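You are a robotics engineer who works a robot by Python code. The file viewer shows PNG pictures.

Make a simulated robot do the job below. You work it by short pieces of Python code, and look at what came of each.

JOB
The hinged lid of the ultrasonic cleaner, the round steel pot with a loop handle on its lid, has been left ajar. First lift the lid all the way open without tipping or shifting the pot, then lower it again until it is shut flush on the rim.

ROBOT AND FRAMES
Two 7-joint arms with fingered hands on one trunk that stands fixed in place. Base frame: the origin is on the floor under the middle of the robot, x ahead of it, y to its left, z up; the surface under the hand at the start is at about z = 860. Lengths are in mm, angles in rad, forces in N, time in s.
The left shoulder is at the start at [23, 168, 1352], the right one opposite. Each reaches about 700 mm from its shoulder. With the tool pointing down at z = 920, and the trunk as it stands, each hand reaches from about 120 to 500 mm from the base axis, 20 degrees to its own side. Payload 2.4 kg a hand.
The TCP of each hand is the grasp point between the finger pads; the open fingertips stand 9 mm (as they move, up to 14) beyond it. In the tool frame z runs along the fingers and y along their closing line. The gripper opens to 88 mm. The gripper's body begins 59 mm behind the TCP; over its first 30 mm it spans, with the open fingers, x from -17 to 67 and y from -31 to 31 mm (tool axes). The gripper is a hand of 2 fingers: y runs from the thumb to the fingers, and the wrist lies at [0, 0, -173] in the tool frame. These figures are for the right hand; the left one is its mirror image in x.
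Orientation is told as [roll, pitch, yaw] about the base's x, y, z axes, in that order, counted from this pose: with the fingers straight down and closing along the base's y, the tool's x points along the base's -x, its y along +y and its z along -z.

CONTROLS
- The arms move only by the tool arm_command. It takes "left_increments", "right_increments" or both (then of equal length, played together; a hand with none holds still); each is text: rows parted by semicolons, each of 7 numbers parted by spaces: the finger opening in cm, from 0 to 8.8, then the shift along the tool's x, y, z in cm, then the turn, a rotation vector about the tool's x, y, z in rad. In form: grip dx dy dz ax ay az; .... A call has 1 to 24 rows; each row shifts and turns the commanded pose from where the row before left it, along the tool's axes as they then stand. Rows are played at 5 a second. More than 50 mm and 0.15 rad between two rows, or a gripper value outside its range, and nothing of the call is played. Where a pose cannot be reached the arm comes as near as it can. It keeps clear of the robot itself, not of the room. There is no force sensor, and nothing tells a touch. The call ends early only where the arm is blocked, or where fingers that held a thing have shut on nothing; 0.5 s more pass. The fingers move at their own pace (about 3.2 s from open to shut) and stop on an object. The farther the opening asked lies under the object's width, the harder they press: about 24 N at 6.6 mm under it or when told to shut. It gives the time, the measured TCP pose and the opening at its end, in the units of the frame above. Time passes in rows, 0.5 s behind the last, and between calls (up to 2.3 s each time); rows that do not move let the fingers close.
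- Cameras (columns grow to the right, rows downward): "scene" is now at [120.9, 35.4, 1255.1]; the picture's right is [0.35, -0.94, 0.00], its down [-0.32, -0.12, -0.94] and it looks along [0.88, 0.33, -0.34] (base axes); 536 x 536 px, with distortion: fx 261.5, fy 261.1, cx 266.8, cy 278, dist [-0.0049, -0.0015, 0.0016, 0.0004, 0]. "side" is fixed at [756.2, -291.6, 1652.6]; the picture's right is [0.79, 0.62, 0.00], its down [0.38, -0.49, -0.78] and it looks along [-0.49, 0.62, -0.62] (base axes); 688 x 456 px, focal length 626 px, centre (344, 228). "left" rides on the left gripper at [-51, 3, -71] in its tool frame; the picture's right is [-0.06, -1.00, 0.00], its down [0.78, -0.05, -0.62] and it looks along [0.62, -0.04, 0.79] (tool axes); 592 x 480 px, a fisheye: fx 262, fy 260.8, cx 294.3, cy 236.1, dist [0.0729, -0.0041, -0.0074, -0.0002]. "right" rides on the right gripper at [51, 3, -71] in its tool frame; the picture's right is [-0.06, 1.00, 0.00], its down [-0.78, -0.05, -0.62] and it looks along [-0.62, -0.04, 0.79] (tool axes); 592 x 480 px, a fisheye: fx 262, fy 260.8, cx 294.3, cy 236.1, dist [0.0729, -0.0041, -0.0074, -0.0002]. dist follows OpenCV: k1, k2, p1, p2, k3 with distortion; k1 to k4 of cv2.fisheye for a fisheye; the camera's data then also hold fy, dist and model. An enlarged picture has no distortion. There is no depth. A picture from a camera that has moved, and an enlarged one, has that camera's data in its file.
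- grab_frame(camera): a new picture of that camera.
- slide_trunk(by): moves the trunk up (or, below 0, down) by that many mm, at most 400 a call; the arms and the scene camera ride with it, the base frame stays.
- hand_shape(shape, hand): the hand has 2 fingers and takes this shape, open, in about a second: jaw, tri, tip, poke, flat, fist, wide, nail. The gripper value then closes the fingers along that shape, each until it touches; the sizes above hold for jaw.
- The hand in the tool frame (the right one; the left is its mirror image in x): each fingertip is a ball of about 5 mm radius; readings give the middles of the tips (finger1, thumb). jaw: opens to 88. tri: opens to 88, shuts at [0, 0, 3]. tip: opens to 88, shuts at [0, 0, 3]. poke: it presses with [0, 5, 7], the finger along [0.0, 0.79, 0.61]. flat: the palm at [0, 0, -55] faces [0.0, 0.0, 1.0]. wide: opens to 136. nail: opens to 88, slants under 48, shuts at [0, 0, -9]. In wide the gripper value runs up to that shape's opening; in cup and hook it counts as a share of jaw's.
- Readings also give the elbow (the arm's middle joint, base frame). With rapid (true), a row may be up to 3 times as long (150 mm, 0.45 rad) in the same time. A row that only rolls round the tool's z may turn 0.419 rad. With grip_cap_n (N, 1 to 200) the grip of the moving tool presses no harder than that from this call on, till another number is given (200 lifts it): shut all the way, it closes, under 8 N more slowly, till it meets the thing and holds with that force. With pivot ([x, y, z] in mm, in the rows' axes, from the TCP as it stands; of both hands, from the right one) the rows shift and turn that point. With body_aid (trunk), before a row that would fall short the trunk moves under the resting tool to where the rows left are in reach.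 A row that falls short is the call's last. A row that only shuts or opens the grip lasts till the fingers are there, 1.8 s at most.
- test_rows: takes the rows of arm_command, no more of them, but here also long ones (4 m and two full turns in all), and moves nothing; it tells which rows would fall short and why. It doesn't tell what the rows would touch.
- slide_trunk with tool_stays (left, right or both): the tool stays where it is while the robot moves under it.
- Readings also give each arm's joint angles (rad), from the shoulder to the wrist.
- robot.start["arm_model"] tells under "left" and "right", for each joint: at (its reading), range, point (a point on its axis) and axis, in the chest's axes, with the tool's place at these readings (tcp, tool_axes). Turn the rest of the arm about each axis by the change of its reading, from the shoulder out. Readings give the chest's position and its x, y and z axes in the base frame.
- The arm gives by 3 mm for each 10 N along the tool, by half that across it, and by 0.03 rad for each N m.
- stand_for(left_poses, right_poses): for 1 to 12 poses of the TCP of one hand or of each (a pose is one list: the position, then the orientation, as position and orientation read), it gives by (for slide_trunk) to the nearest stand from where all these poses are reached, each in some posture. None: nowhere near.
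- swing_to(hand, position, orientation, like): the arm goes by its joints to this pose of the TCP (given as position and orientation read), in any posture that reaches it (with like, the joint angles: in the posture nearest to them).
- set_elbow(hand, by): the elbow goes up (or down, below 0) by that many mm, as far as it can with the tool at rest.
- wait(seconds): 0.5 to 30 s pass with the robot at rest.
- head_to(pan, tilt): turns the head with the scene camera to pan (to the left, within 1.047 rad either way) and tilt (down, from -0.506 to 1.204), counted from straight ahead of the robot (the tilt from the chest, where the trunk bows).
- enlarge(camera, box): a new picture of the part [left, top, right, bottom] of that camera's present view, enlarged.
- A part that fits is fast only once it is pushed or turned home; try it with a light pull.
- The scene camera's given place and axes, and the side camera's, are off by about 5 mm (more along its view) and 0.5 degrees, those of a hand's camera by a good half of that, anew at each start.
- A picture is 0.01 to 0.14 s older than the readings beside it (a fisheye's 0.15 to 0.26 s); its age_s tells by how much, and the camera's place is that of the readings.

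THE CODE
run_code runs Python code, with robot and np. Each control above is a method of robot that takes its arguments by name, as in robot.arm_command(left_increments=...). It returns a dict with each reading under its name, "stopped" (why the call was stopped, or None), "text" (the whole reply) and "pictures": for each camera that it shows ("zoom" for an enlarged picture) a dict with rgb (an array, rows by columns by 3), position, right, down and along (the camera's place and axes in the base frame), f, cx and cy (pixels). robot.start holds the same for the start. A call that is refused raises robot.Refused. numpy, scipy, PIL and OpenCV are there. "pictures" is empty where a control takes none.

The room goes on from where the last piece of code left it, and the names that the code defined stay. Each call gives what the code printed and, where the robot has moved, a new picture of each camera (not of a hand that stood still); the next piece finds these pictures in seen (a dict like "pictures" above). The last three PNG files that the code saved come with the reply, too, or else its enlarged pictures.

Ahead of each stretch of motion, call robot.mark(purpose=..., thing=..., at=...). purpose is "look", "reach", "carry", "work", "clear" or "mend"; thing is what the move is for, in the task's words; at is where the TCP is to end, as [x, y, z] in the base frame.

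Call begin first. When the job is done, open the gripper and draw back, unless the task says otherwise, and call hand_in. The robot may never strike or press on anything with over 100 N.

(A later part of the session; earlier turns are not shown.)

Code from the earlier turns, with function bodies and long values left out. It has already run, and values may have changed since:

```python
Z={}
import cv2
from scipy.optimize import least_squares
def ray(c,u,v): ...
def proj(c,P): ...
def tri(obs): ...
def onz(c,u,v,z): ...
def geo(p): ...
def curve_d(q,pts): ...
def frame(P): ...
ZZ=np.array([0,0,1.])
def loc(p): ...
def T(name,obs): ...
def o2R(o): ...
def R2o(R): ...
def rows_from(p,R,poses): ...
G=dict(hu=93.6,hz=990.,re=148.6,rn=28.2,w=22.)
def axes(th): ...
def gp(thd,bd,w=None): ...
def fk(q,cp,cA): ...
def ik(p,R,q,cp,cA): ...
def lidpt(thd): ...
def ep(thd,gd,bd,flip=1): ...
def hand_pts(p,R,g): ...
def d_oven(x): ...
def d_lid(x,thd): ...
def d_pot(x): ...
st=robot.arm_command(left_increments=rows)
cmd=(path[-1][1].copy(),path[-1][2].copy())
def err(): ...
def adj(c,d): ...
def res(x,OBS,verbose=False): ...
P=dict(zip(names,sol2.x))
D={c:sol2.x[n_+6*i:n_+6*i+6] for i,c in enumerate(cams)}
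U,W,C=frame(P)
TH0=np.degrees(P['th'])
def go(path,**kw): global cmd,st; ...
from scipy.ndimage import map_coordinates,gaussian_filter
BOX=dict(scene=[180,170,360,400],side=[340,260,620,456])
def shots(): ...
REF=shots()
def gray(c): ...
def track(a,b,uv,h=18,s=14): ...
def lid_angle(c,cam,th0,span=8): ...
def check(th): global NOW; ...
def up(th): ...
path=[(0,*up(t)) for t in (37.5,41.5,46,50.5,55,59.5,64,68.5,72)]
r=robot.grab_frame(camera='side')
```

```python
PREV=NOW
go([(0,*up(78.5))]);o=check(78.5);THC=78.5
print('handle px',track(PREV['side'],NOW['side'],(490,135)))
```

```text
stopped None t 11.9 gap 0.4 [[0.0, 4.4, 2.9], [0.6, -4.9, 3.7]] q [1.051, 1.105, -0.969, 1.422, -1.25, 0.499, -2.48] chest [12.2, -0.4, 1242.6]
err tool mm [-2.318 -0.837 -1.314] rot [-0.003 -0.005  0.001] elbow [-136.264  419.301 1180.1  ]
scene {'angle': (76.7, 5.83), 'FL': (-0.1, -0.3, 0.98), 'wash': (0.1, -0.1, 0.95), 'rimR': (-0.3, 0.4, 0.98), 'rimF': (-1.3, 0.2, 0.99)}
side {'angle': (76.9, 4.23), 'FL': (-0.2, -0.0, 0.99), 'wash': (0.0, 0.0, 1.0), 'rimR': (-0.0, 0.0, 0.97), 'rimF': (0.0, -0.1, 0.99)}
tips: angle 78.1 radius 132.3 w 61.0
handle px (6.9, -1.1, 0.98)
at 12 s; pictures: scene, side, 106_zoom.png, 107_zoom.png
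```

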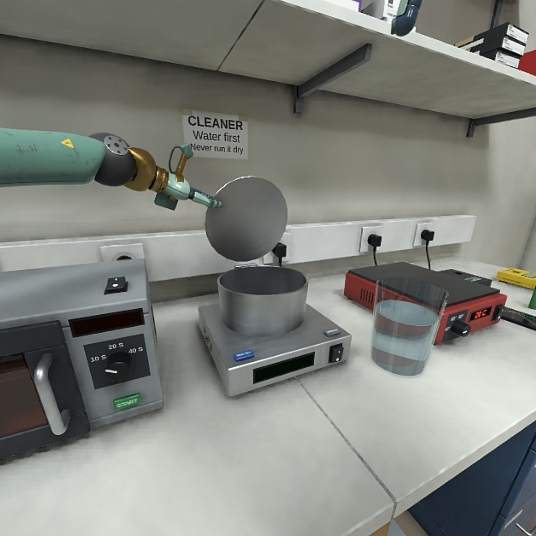

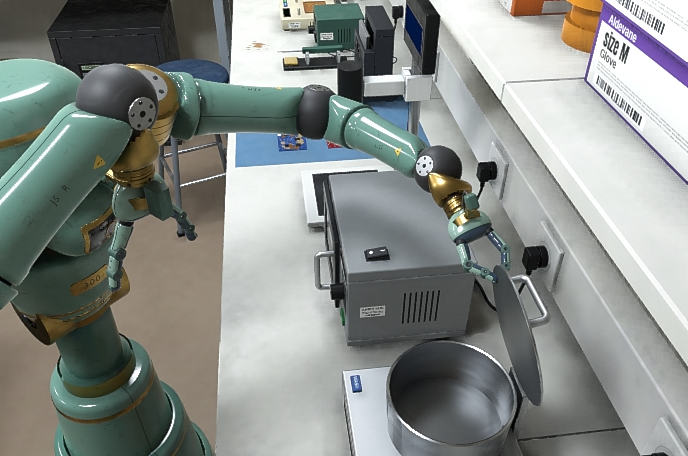

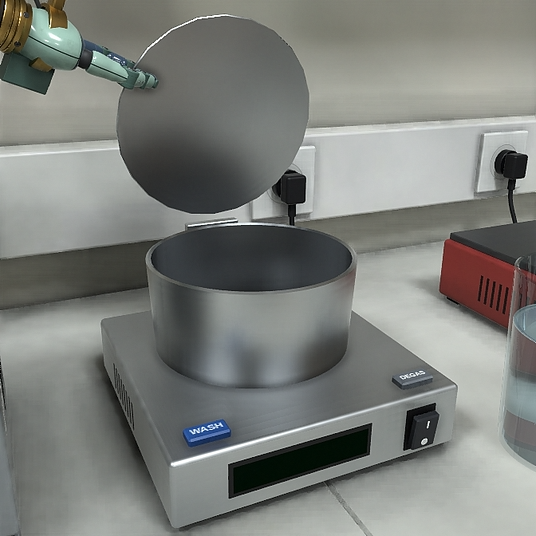

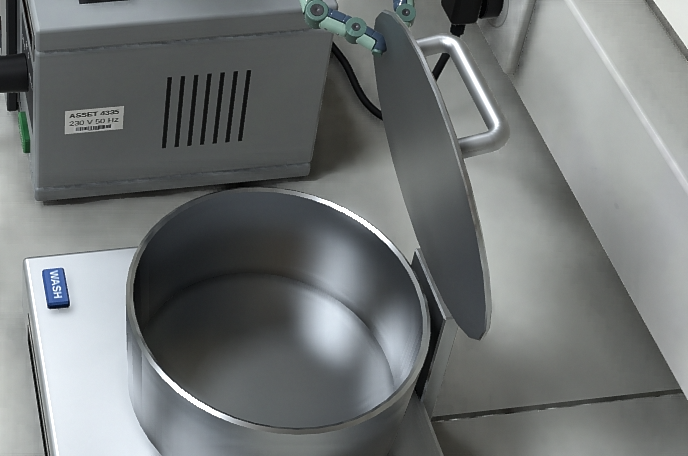

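```python
lag0=1.6
for th in (83,87.5,92.5,97,102,107,112):
    print('---',th)
    PREV=NOW
    go([(0,*up(th))]);o=check(th);THC=th
    s=o['side'];lag=th-s['angle'][0]
    moved=max(np.hypot(*s[k][:2]) for k in('FL','wash'))
    if st['stopped'] or lag>max(lag0,1.5)+0.9 or moved>0.6 or st['left_finger_gap']>2.5:
        print('STOP',lag,moved);break
    lag0=lag
```

```text
--- 83
stopped None t 12.6 gap 0.3 [[0.0, 4.4, 2.9], [0.6, -4.9, 3.7]] q [1.054, 1.079, -0.942, 1.356, -1.192, 0.534, -2.485] chest [12.6, -0.3, 1242.6]
err tool mm [-2.115 -2.341 -1.026] rot [-0.    -0.002  0.   ] elbow [-132.775  411.746 1177.   ]
scene {'angle': (81.8, 5.73), 'FL': (0.1, -0.1, 0.99), 'wash': (0.1, -0.0, 0.99), 'rimR': (-0.1, 0.2, 0.99), 'rimF': (-0.8, 0.1, 1.0)}
side {'angle': (81.7, 4.35), 'FL': (-0.2, -0.0, 0.99), 'wash': (0.0, 0.0, 1.0), 'rimR': (-0.0, 0.0, 0.96), 'rimF': (0.0, -0.1, 0.99)}
tips: angle 82.0 radius 131.9 w 60.5
--- 87.5
stopped None t 13.2 gap 0.3 [[0.5, 5.7, 2.3], [0.0, -3.4, 1.7]] q [1.058, 1.045, -0.916, 1.281, -1.141, 0.567, -2.494] chest [12.6, 0.2, 1242.6]
err tool mm [-1.574 -1.758 -1.168] rot [ 0.002 -0.001  0.005] elbow [-134.517  403.892 1176.   ]
scene {'angle': (86.8, 4.97), 'FL': (0.2, -0.1, 0.99), 'wash': (0.2, -0.1, 0.97), 'rimR': (0.1, 0.2, 0.99), 'rimF': (-0.7, 0.1, 1.0)}
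side {'angle': (86.7, 4.44), 'FL': (-0.2, -0.0, 0.99), 'wash': (0.0, 0.0, 1.0), 'rimR': (-0.0, 0.0, 0.96), 'rimF': (0.0, -0.1, 0.99)}
tips: angle 87.1 radius 132.1 w 62.4
--- 92.5
stopped None t 13.7 gap 0.4 [[0.0, 5.1, 3.1], [-0.7, -4.1, 2.7]] q [1.068, 1.014, -0.901, 1.206, -1.103, 0.593, -2.471] chest [12.4, -0.5, 1243.1]
err tool mm [-2.123 -2.683 -2.511] rot [ 0.001  0.002 -0.001] elbow [-131.308  395.488 1171.6  ]
scene {'angle': (90.8, 4.15), 'FL': (-0.4, -0.4, 0.98), 'wash': (-0.2, -0.2, 0.94), 'rimR': (-0.6, 0.1, 0.98), 'rimF': (-2.6, 0.1, 1.0)}
side {'angle': (90.2, 4.62), 'FL': (-0.2, -0.0, 0.99), 'wash': (0.0, 0.0, 1.0), 'rimR': (-0.0, 0.0, 0.96), 'rimF': (0.0, -0.1, 0.99)}
tips: angle 91.4 radius 133.1 w 62.1
--- 97
stopped None t 14.5 gap 0.3 [[0.4, 3.4, 3.3], [0.3, -6.0, 3.1]] q [1.079, 0.986, -0.894, 1.143, -1.077, 0.611, -2.443] chest [10.1, 0.3, 1243.7]
err tool mm [-1.963 -5.235 -1.868] rot [0.009 0.002 0.002] elbow [-132.411  386.999 1173.7  ]
scene {'angle': (94.5, 4.02), 'FL': (-0.7, -8.8, 0.99), 'wash': (-1.1, -8.0, 0.96), 'rimR': (-2.8, -3.4, 0.95), 'rimF': (-4.9, -6.1, 0.99)}
side {'angle': (93.0, 4.41), 'FL': (1.9, -4.9, 0.96), 'wash': (2.3, -4.9, 0.94), 'rimR': (6.1, -4.0, 0.97), 'rimF': (5.6, -4.2, 0.98)}
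tips: angle 94.2 radius 131.7 w 60.2
STOP 4.0 5.412947441089743
at 14 s; pictures: scene, left, side, 117_zoom.png, 119_zoom.png, 120_zoom.png
```

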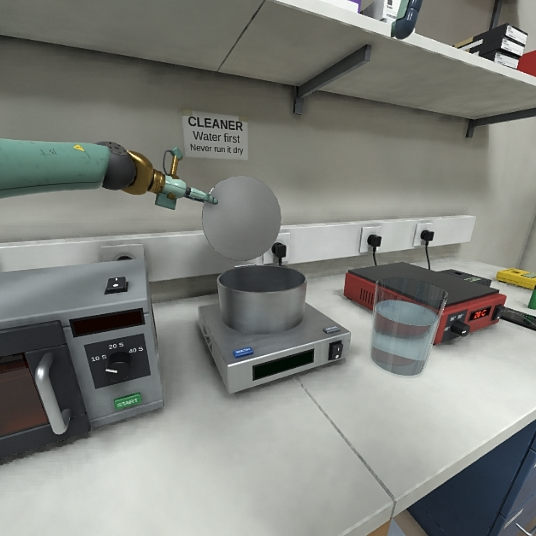

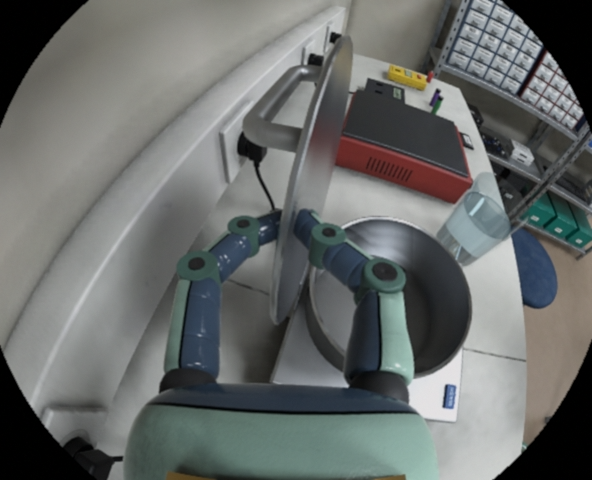

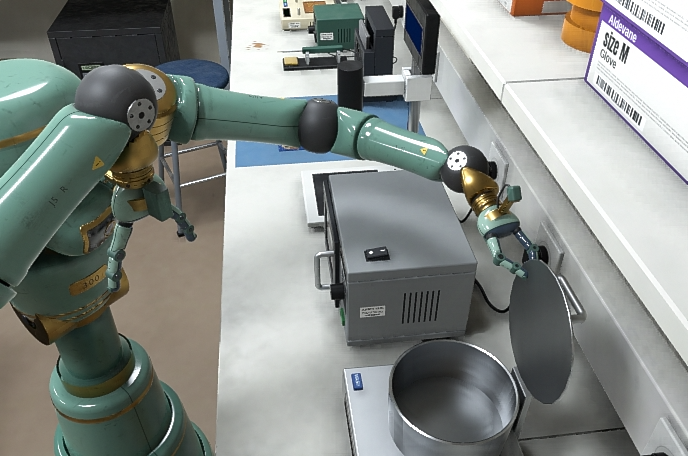

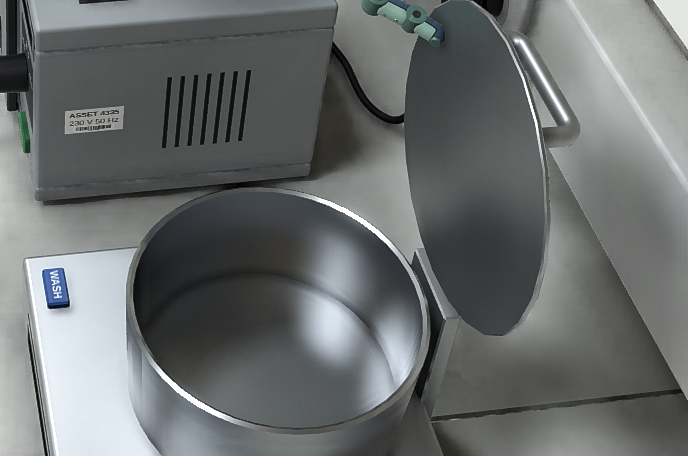

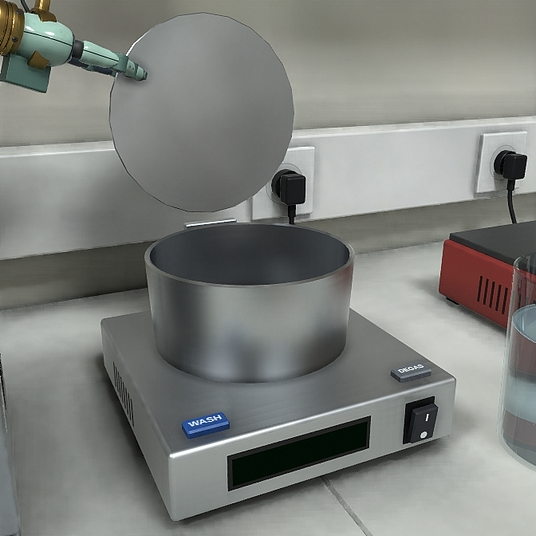

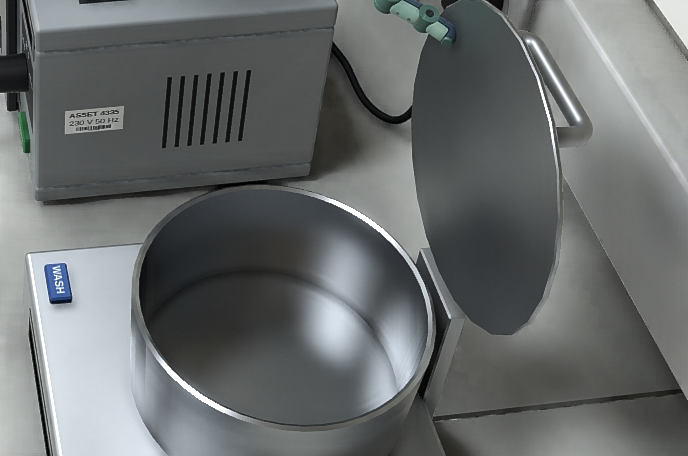

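```python
g97=np.interp(97,[90,110],[20,12]);b97=np.interp(97,[90,110],[-14,-24])
def dn(th):return ep(th,np.interp(th,[15,50,90,97],[35,32,20,g97]),np.interp(th,[15,50,90,97],[30,6,-14,b97]))
ths=[95.5,94,92.5,90.5,87.5,83.5,79,74,69,64,59,54,49,44,39,34,29,24.5,20.5,17,15]
path=[(0,*dn(t)) for t in ths]
def press(thd,bd,g,gd=35):
    p,R=ep(thd,gd,bd);e,n=axes(np.radians(thd))
    tip=lidpt(thd)+6.0*n
    return g,tip-R@np.array([0,5+5*g,3.3]),R
fin=[press(*a) for a in [(14,33,.8),(12.5,36,1.3),(10.5,39,1.8),(8.5,41,2.3),(6.5,43,2.8),(4.5,44,3.3),(3,44,3.7),(1.5,44,3.7),(0.5,44,3.7),(0,44,3.7)]]
tr=robot.test_rows(left_increments=rows_from(*cmd,path+[fin[4],fin[-1]]));print(tr['text'])
q=np.array(st['left_joint angles']);cp=np.array(st['chest position']);cA=st['chest axes'];mn=[]
for g,p,R in path+fin:
    q,e_=ik(p,R,q,cp,cA);hp=hand_pts(p,R,g);mn.append([e_,-q[6],-fk(q,cp,cA)[2][3][2],-min(d_oven(x)-r for x,r in hp),-min(d_pot(x)-r for x,r in hp[1:])])
mn=np.array(mn).max(0);print(mn)
if tr['text'].startswith('every row') and mn[3]<-30 and mn[4]<-8:
    robot.mark(purpose='work',thing='hinged lid of the ultrasonic cleaner',at=[float(v) for v in fin[-1][1].round(1)])
    go(path);o=check(15)
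```

```text
every row is in reach
left fingertips at the last pose, as now bent (base frame): [[464.0, 215.0, 987.0], [458.0, 216.0, 980.0]]
[    0.004     2.601 -1155.097    -9.094    -5.344]
at 14 s; pictures: scene, side
```

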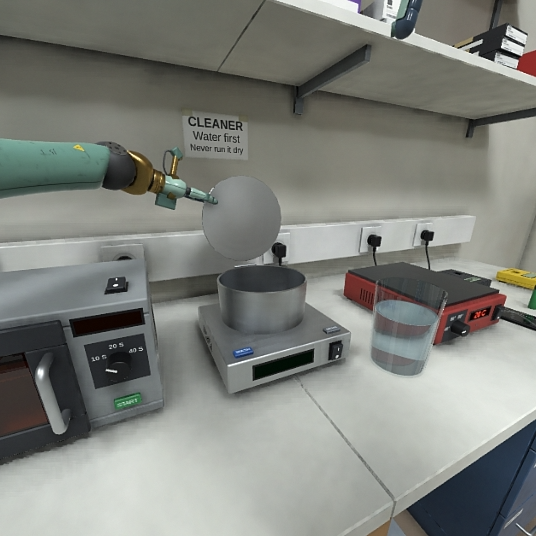

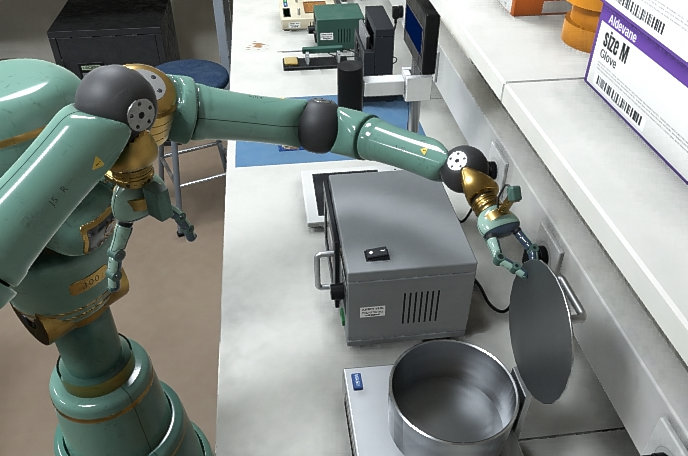

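```python
def dn(th):return ep(th,np.interp(th,[15,50,90,97],[42,34,20,g97]),np.interp(th,[15,50,90,97],[31,6,-14,b97]))
path=[(0,*dn(t)) for t in ths]
FA=[(14.3,35,.8,43),(13,40,1.3,44),(11.3,44,1.8,45),(9.3,48,2.3,45),(7,51,2.8,45),(4.7,53,3.2,45),(2.7,53,3.2,45),(1.2,53,3.2,45),(0.2,53,3.2,45)]
fin=[press(*a) for a in FA]
q=np.array(st['left_joint angles'])
for t,(g,p,R) in zip(ths+[a[0] for a in FA],path+fin):
    q,e_=ik(p,R,q,cp,cA);hp=hand_pts(p,R,g)
    a=[d_oven(x)-r for x,r in hp];b=[d_pot(x)-r for x,r in hp[1:]]
    print(t,q[4:],'oven',round(min(a)),np.argmin(a),'pot',round(min(b)),np.argmin(b)+1,'thumb',round(b[0]))
print(robot.test_rows(left_increments=rows_from(*cmd,path+[fin[4],fin[-1]]))['text'])
```

```text
95.5 [-1.072  0.63  -2.505] oven 51 7 pot 129 1 thumb 129
94 [-1.079  0.627 -2.516] oven 52 7 pot 128 1 thumb 128
92.5 [-1.087  0.623 -2.525] oven 52 7 pot 127 1 thumb 127
90.5 [-1.099  0.618 -2.536] oven 53 7 pot 127 1 thumb 127
87.5 [-1.116  0.608 -2.552] oven 54 7 pot 126 1 thumb 126
83.5 [-1.145  0.594 -2.568] oven 55 7 pot 124 1 thumb 124
79 [-1.186  0.577 -2.577] oven 56 7 pot 121 1 thumb 121
74 [-1.244  0.557 -2.574] oven 57 7 pot 118 1 thumb 118
69 [-1.32   0.536 -2.553] oven 57 7 pot 115 1 thumb 115
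64 [-1.416  0.518 -2.512] oven 57 7 pot 110 1 thumb 110
59 [-1.535  0.506 -2.45 ] oven 57 7 pot 104 1 thumb 104
54 [-1.676  0.504 -2.371] oven 56 7 pot 98 1 thumb 98
49 [-1.818  0.517 -2.294] oven 54 7 pot 90 1 thumb 90
44 [-1.911  0.542 -2.265] oven 52 7 pot 82 1 thumb 82
39 [-2.008  0.574 -2.232] oven 50 7 pot 74 1 thumb 74
34 [-2.107  0.613 -2.198] oven 47 7 pot 64 1 thumb 64
29 [-2.205  0.658 -2.165] oven 44 7 pot 55 1 thumb 55
24.5 [-2.291  0.702 -2.137] oven 41 7 pot 45 1 thumb 45
20.5 [-2.365  0.744 -2.114] oven 38 7 pot 37 1 thumb 37
17 [-2.428  0.783 -2.096] oven 35 7 pot 29 1 thumb 29
15 [-2.463  0.805 -2.087] oven 34 7 pot 25 1 thumb 25
14.3 [-2.39   0.869 -2.123] oven 36 7 pot 21 1 thumb 21
13 [-2.315  0.942 -2.17 ] oven 40 7 pot 16 1 thumb 16
11.3 [-2.287  1.001 -2.185] oven 41 7 pot 12 1 thumb 12
9.3 [-2.257  1.043 -2.214] oven 41 7 pot 10 1 thumb 10
7 [-2.264  1.071 -2.221] oven 39 7 pot 12 1 thumb 12
4.7 [-2.293  1.088 -2.214] oven 36 7 pot 16 1 thumb 16
2.7 [-2.355  1.083 -2.188] oven 32 7 pot 15 1 thumb 15
1.2 [-2.402  1.079 -2.169] oven 30 7 pot 15 1 thumb 15
0.2 [-2.434  1.078 -2.156] oven 28 7 pot 15 1 thumb 15
every row is in reach
left fingertips at the last pose, as now bent (base frame): [[464.0, 213.0, 991.0], [457.0, 213.0, 986.0]]
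at 14 s; pictures: scene, side
```

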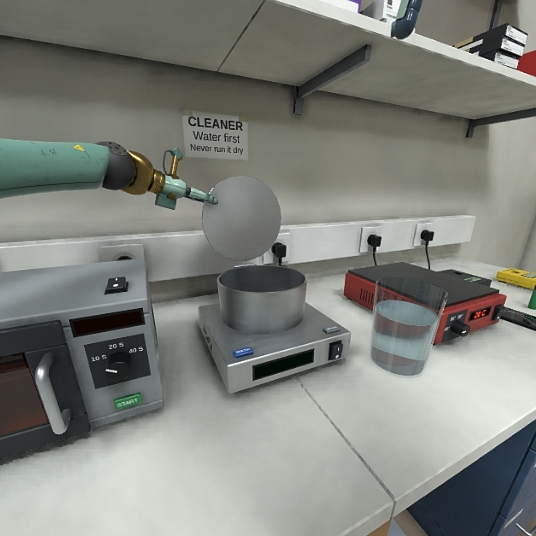

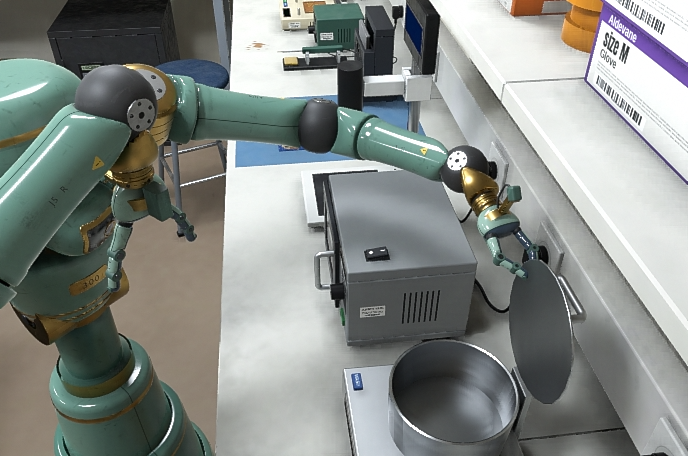

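```python
robot.mark(purpose='work',thing='hinged lid of the ultrasonic cleaner',at=[float(v) for v in fin[-1][1].round(1)])
go(path);o=check(15)
r=robot.enlarge(camera='scene',box=[175,190,315,330])
```

```text
stopped None t 19.1 gap 0.2 [[-0.6, 5.6, 2.6], [0.7, -5.3, 3.6]] q [1.037, 1.121, -1.234, 1.946, -2.506, 0.812, -2.011] chest [13.6, 2.7, 1241.1]
err tool mm [-1.591 -0.608 -1.175] rot [-0.011 -0.     0.004] elbow [-137.486  425.449 1168.2  ]
scene {'angle': (15.6, 4.44), 'FL': (1.2, -2.1, 1.0), 'wash': (1.4, -2.1, 0.92), 'rimR': (1.7, -1.8, 0.98), 'rimF': (2.4, -2.3, 0.99)}
side {'angle': (16.4, 5.52), 'FL': (-0.1, -0.0, 0.99), 'wash': (0.0, -0.0, 1.0), 'rimR': (0.1, -0.1, 0.95), 'rimF': (np.int64(-7), np.int64(14), 0.89)}
tips: angle 15.2 radius 132.1 w 60.9
at 19 s; pictures: scene, left, side, 127_zoom.png, 128_zoom.png, 129_zoom.png
```

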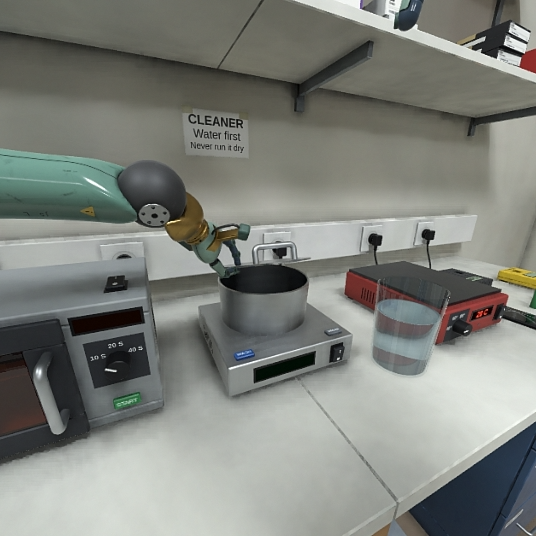

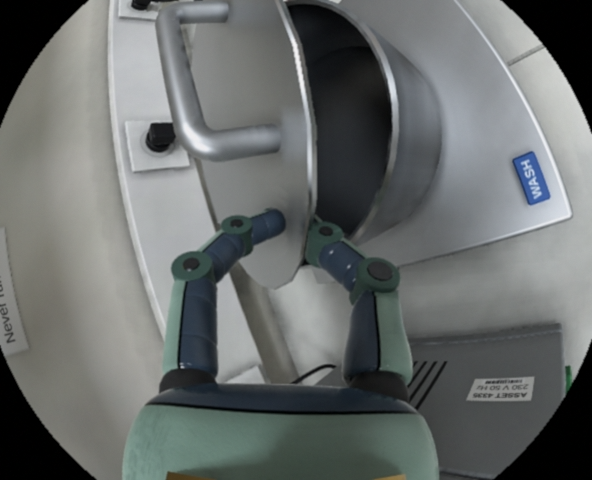

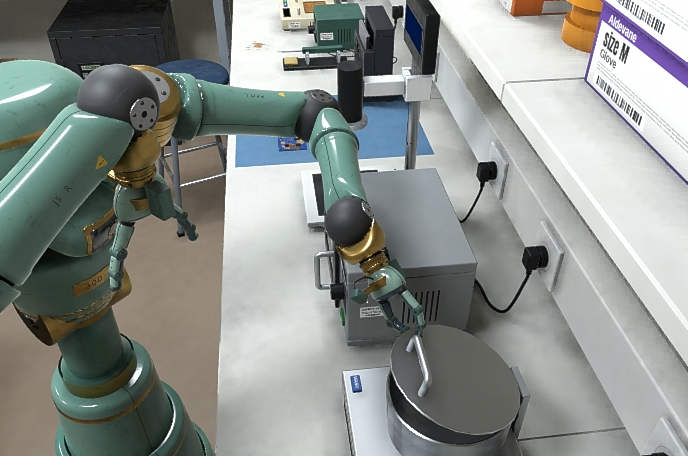

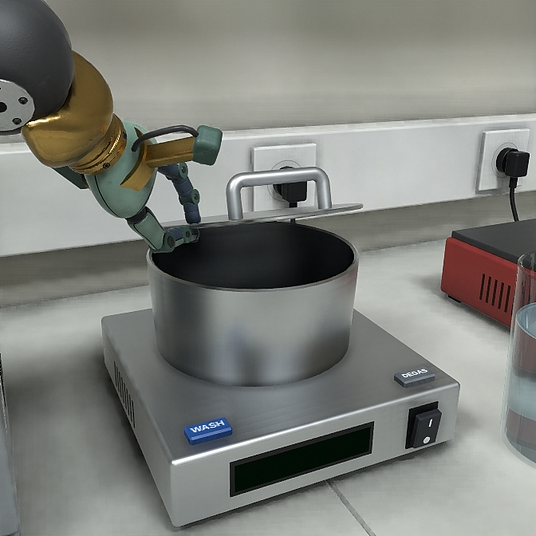

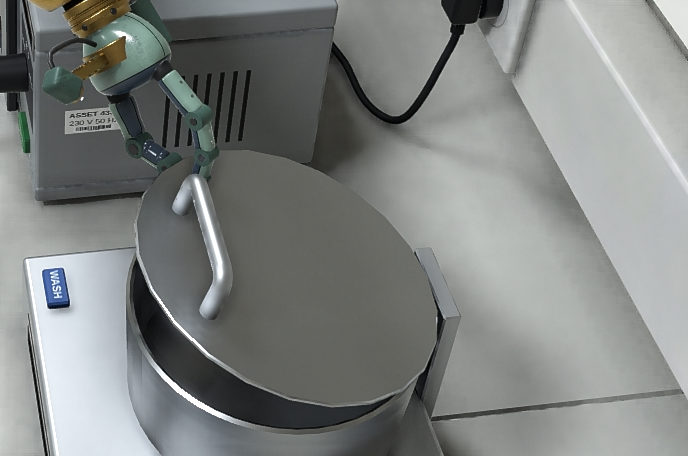

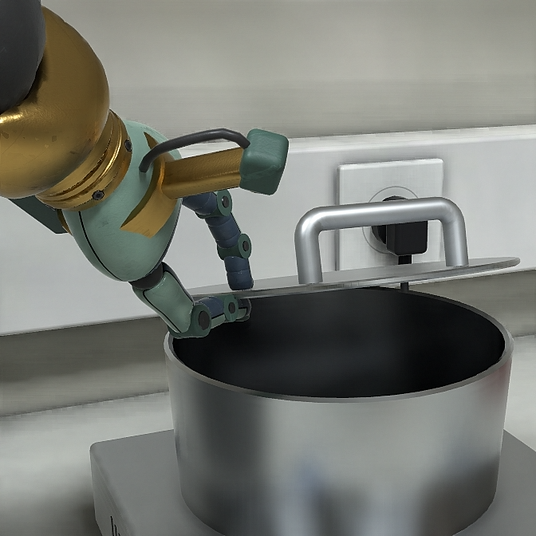

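```python
FA=[(14.5,34,.8,43),(13.4,39,1.3,44),(11.8,44,1.8,45),(9.8,48,2.3,45),(7.5,51,2.8,45),(5.0,53,3.2,45),(2.8,53,3.2,45),(1.1,53,3.2,45),(-0.1,53,3.2,45),(-0.9,53,3.2,45)]
fin=[press(*a) for a in FA]
robot.mark(purpose='work',thing='hinged lid of the ultrasonic cleaner',at=[float(v) for v in fin[-1][1].round(1)])
go(fin);o=check(0)
r=robot.enlarge(camera='scene',box=[205,235,320,325]);ZP=r['pictures']['zoom']
r=robot.enlarge(camera='left',box=[230,60,430,260])
```

```text
stopped None t 21.4 gap 32.3 [[-0.6, 22.7, 2.9], [0.3, -21.7, 2.7]] q [1.079, 1.03, -1.332, 1.927, -2.475, 1.08, -2.086] chest [13.7, 0.3, 1241.8]
err tool mm [-0.812 -0.359 -2.291] rot [-0.005 -0.002 -0.001] elbow [-134.073  397.953 1163.4  ]
scene {'angle': (0.9, 3.79), 'FL': (-0.5, -2.4, 0.98), 'wash': (-0.1, -2.2, 0.92), 'rimR': (np.int64(4), np.int64(14), 0.77), 'rimF': (-10.0, 1.0, 0.72)}
side {'angle': (2.2, 3.33), 'FL': (-0.2, -0.0, 0.98), 'wash': (0.0, -0.0, 0.99), 'rimR': (np.int64(-14), np.int64(14), 0.26), 'rimF': (-12.6, 1.2, 0.89)}
tips: angle -2.5 radius 143.9 w 73.3
at 21 s; pictures: scene, left, side, 133_zoom.png, 134_zoom.png, 135_zoom.png
```

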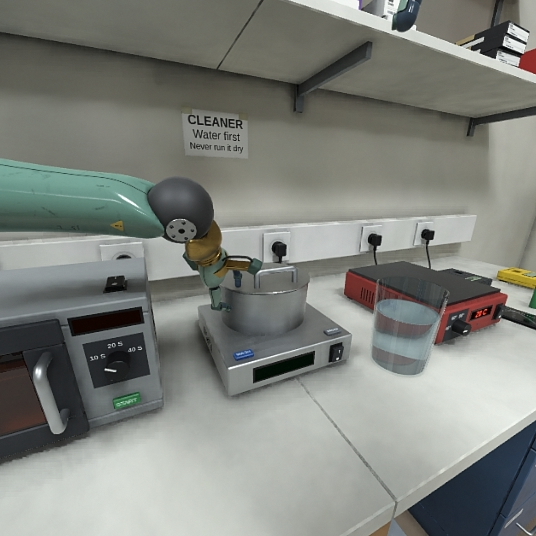

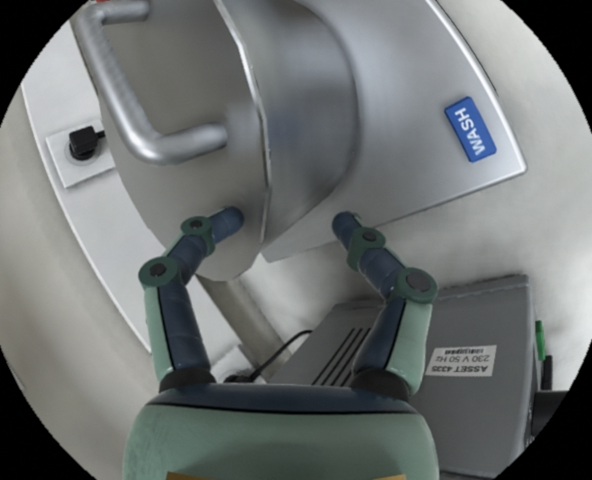

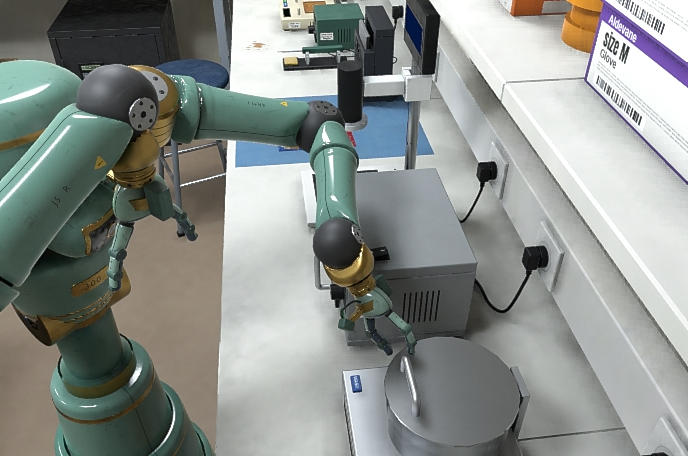

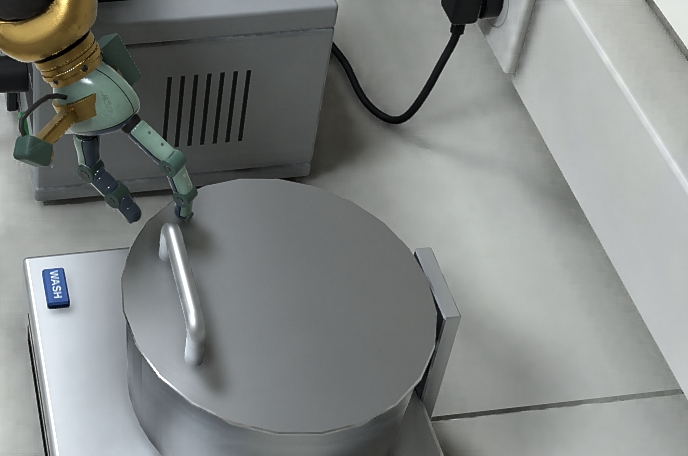

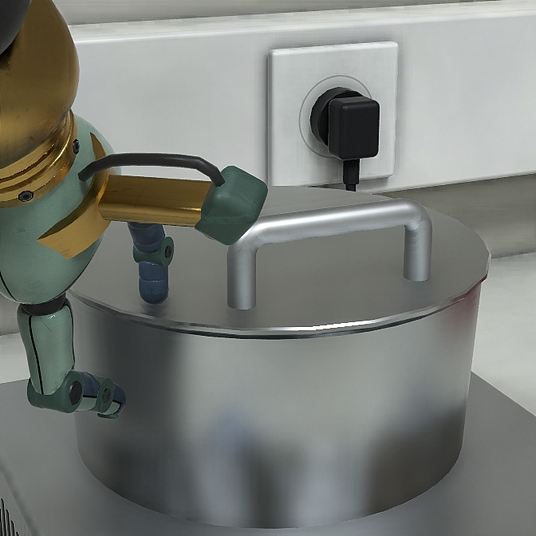

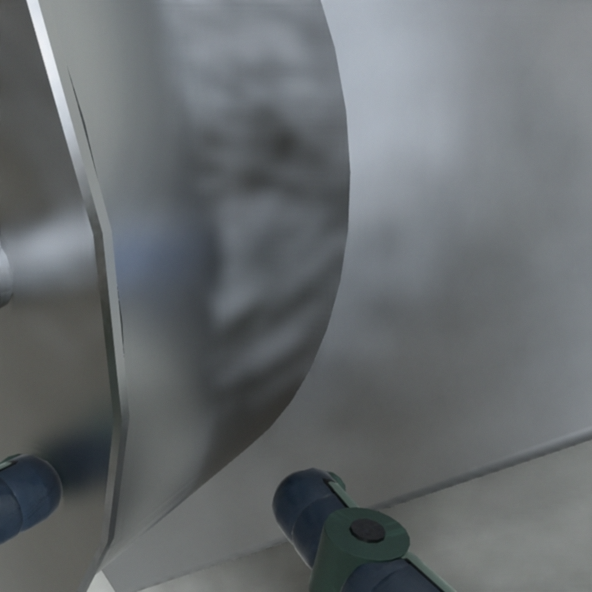

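```python
PREV=NOW
fin2=[press(-1.9,53,3.2,45),press(-2.6,53,3.2,45)]
robot.mark(purpose='work',thing='hinged lid of the ultrasonic cleaner',at=[float(v) for v in fin2[-1][1].round(1)])
go(fin2);o=check(0)
print('handle px side',track(PREV['side'],NOW['side'],(196,345)))
r=robot.enlarge(camera='scene',box=[205,235,320,325]);ZP2=r['pictures']['zoom']
print('scene handle',track(ZP,ZP2,(418,215)),'plug',track(ZP,ZP2,(350,150)),'potbase',track(ZP,ZP2,(440,480)))
r=robot.enlarge(camera='left',box=[230,60,430,260])
```

```text
stopped None t 22.3 gap 35.3 [[-0.1, 25.1, 3.8], [0.3, -21.7, 2.7]] q [1.066, 1.021, -1.337, 1.93, -2.527, 1.082, -2.065] chest [13.3, -0.1, 1242.0]
err tool mm [-2.313 -0.535 -4.04 ] rot [-0.004 -0.001 -0.001] elbow [-139.803  398.571 1162.1  ]
scene {'angle': (0.9, 3.98), 'FL': (0.9, -2.8, 0.99), 'wash': (0.3, -2.5, 0.83), 'rimR': (np.int64(4), np.int64(14), 0.78), 'rimF': (-10.1, 1.1, 0.72)}
side {'angle': (2.2, 3.36), 'FL': (-0.2, -0.0, 0.98), 'wash': (0.1, -0.0, 0.99), 'rimR': (np.int64(-14), np.int64(14), 0.26), 'rimF': (np.int64(-14), np.int64(6), 0.85)}
tips: angle -3.5 radius 144.7 w 72.4
handle px side (-0.0, -0.0, 1.0)
scene handle (0.5, 0.6, 0.97) plug (0.3, 0.8, 0.98) potbase (0.5, 0.4, 0.98)
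at 22 s; pictures: scene, side, 139_zoom.png, 140_zoom.png, 141_zoom.png
```

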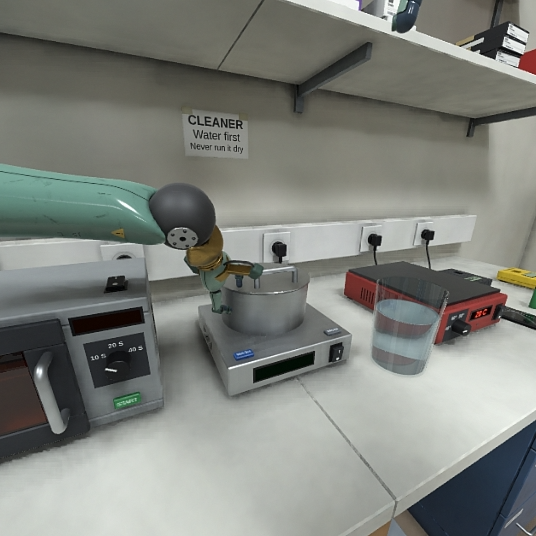

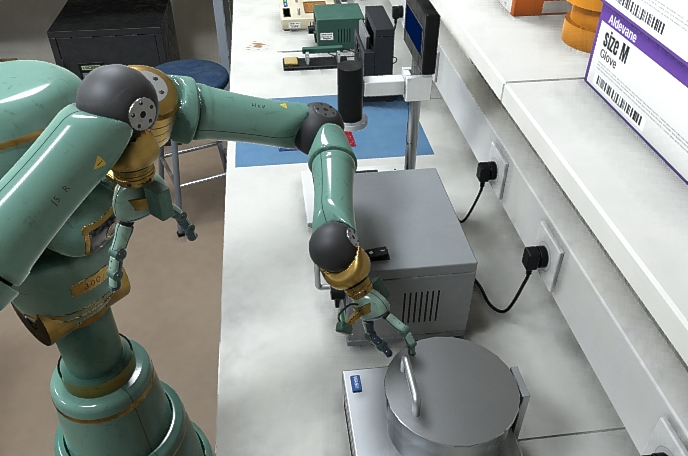

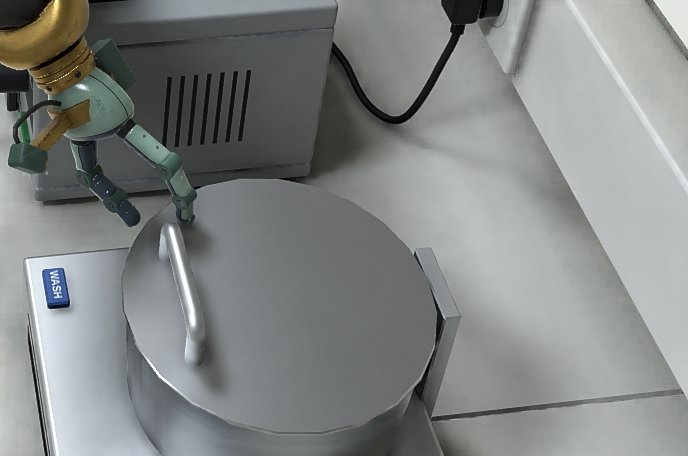

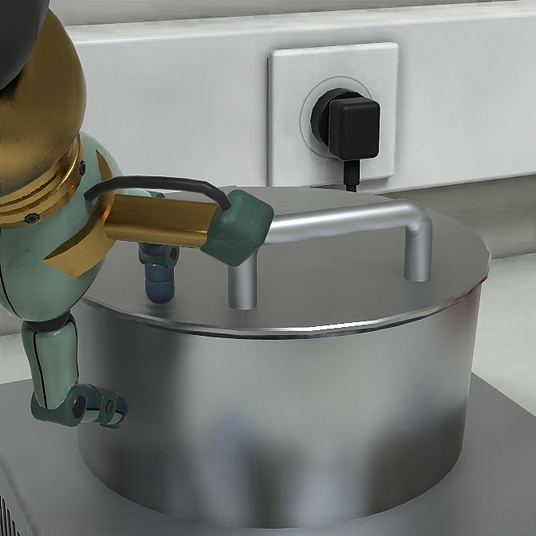

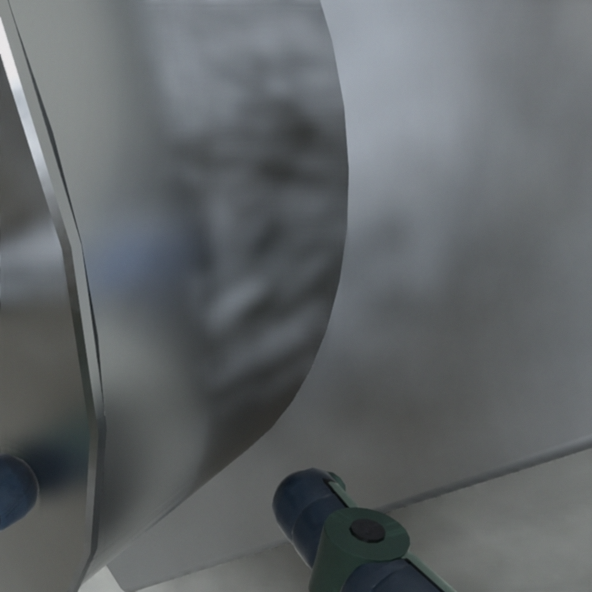

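```python
Z['sideC']=NOW['side'];Z['sceneC']=ZP
OC=[('sideC','side','lid',[(122,285),(135,237),(155,214),(210,185),(250,179),(300,183),(350,201),(400,237),(428,280),(437,325),(428,370),(400,403),(355,425),(300,432),(250,426),(200,405),(160,373),(135,335)]),
('sideC','side','footR',[(194,357)]),('sideC','side','bar',[(180,262),(192,315)]),
('sceneC','scene','footL',[(242,304)]),('sceneC','scene','footR',[(416,276)]),('sceneC','scene','bar',[(310,224),(380,215)]),('sceneC','scene','legL',[(241,265)]),('sceneC','scene','legR',[(418,240)]),
('sceneC','scene','lid',[(300,186),(470,227),(490,256),(470,287),(400,315),(290,329),(200,325),(110,308)])]
def rc(x):
    p=dict(P);p.update(Lu=x[0],Lz=x[1],th=x[2]);g=geo(p);out=[]
    for im,cam,what,pts in OC:
        d=D[cam].copy()
        if cam=='scene':d[:2]+=x[3:5]
        q=proj(adj(Z[im],d),g[what]);pts=np.array(pts,float)
        out+=list(q[0]-pts[0]) if len(q)==1 else curve_d(q,pts)
    return np.r_[out,x[3:5]]
s=least_squares(rc,[0,997,0,0,0],x_scale='jac',loss='soft_l1');print(s.x,np.degrees(s.x[2]),np.abs(s.fun).mean(),P['zr'])
```

```text
[  0.83  997.054   0.006   0.046  -1.01 ] 0.34232359967615794 0.9080673233949795 992.4655792890355
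at 22 s; pictures: none, as the robot has not moved
```

```python
PREV=NOW
rad=(W-U)/np.sqrt(2);p0,Rr=cmd
back=[(g,p0+z*ZZ+r_*rad,Rr) for g,z,r_ in [(3.2,6,0),(3.7,16,2),(4.3,30,7),(4.9,46,15),(5.5,62,24),(6.1,77,34),(6.7,91,44),(7.4,103,53),(8.1,111,60),(8.8,115,63)]]
print(robot.test_rows(left_increments=rows_from(*cmd,back))['text'],min(d_oven(x)-r for g,p,R in back for x,r in hand_pts(p,R,g)))
robot.mark(purpose='clear',thing='hinged lid of the ultrasonic cleaner',at=[float(v) for v in back[-1][1].round(1)])
go(back);o=check(0)
print('handle px side',track(PREV['side'],NOW['side'],(196,345)))
r=robot.enlarge(camera='scene',box=[205,235,320,325])
```

```text
every row is in reach
left fingertips at the last pose, as now bent (base frame): [[419.0, 213.0, 1112.0], [382.0, 214.0, 1084.0]] 27.009185962276327
stopped None t 24.8 gap 88.0 [[0.9, 48.8, 4.1], [0.0, -49.5, 3.1]] q [1.285, 1.229, -1.23, 2.323, -2.239, 1.367, -2.047] chest [13.0, 0.9, 1242.1]
err tool mm [-0.961 -0.509 -2.165] rot [ 0.001  0.    -0.002] elbow [-137.823  442.136 1213.3  ]
scene {'angle': (0.9, 4.48), 'FL': (-0.1, -2.2, 0.99), 'wash': (0.1, -2.1, 0.96), 'rimR': (np.int64(4), np.int64(14), 0.78), 'rimF': (-8.8, 1.2, 0.7)}
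side {'angle': (2.2, 3.36), 'FL': (-0.1, -0.0, 0.99), 'wash': (0.1, -0.0, 0.99), 'rimR': (np.int64(-14), np.int64(-7), 0.27), 'rimF': (-12.4, 6.4, 0.93)}
tips: angle 28.8 radius 214.2 w 118.4
handle px side (0.2, 0.5, 0.95)
at 25 s; pictures: scene, left, side, 145_zoom.png, 146_zoom.png, 147_zoom.png
```

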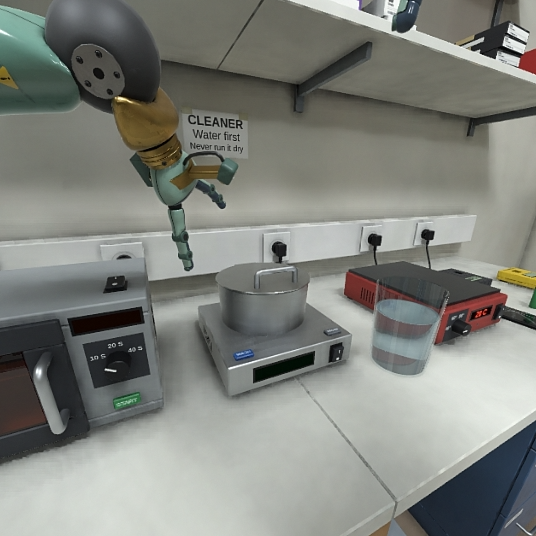

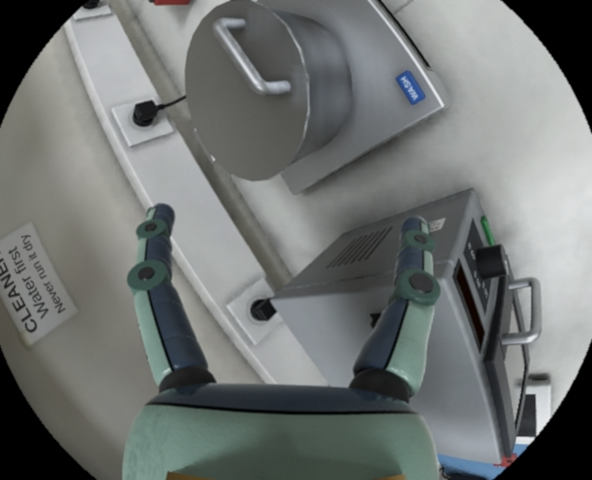

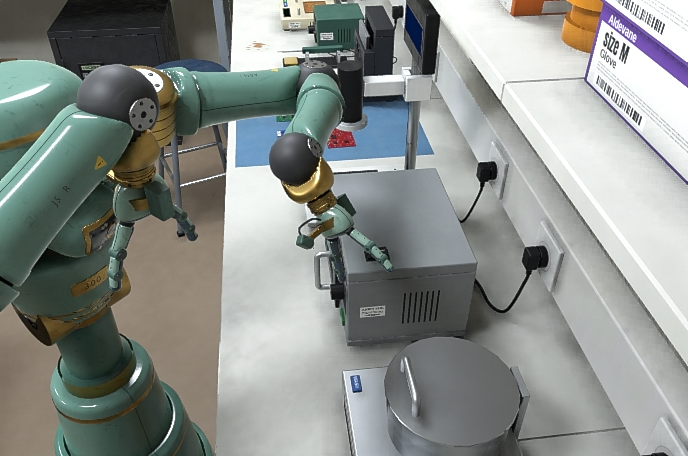

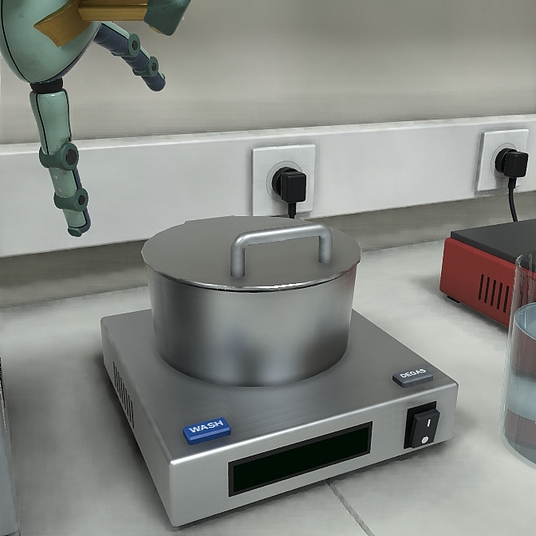

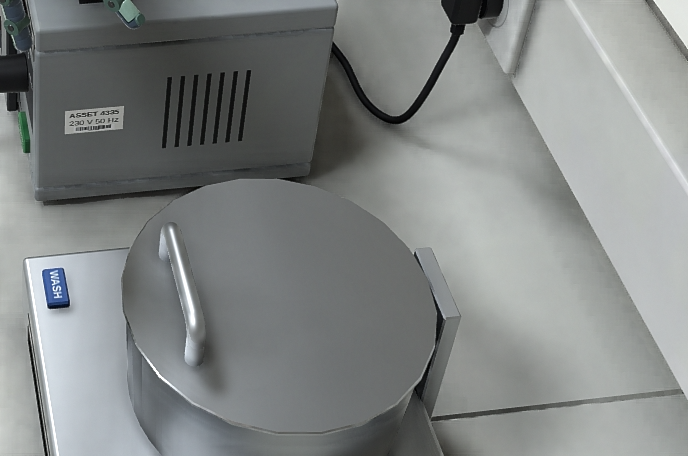

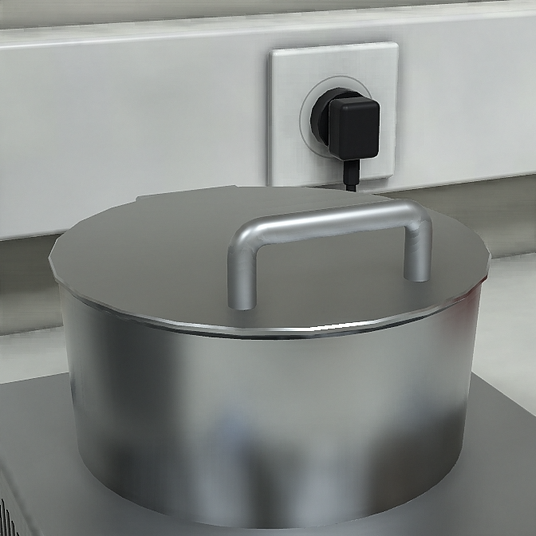

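Request:
hand_in()

```text
Handed in.
```

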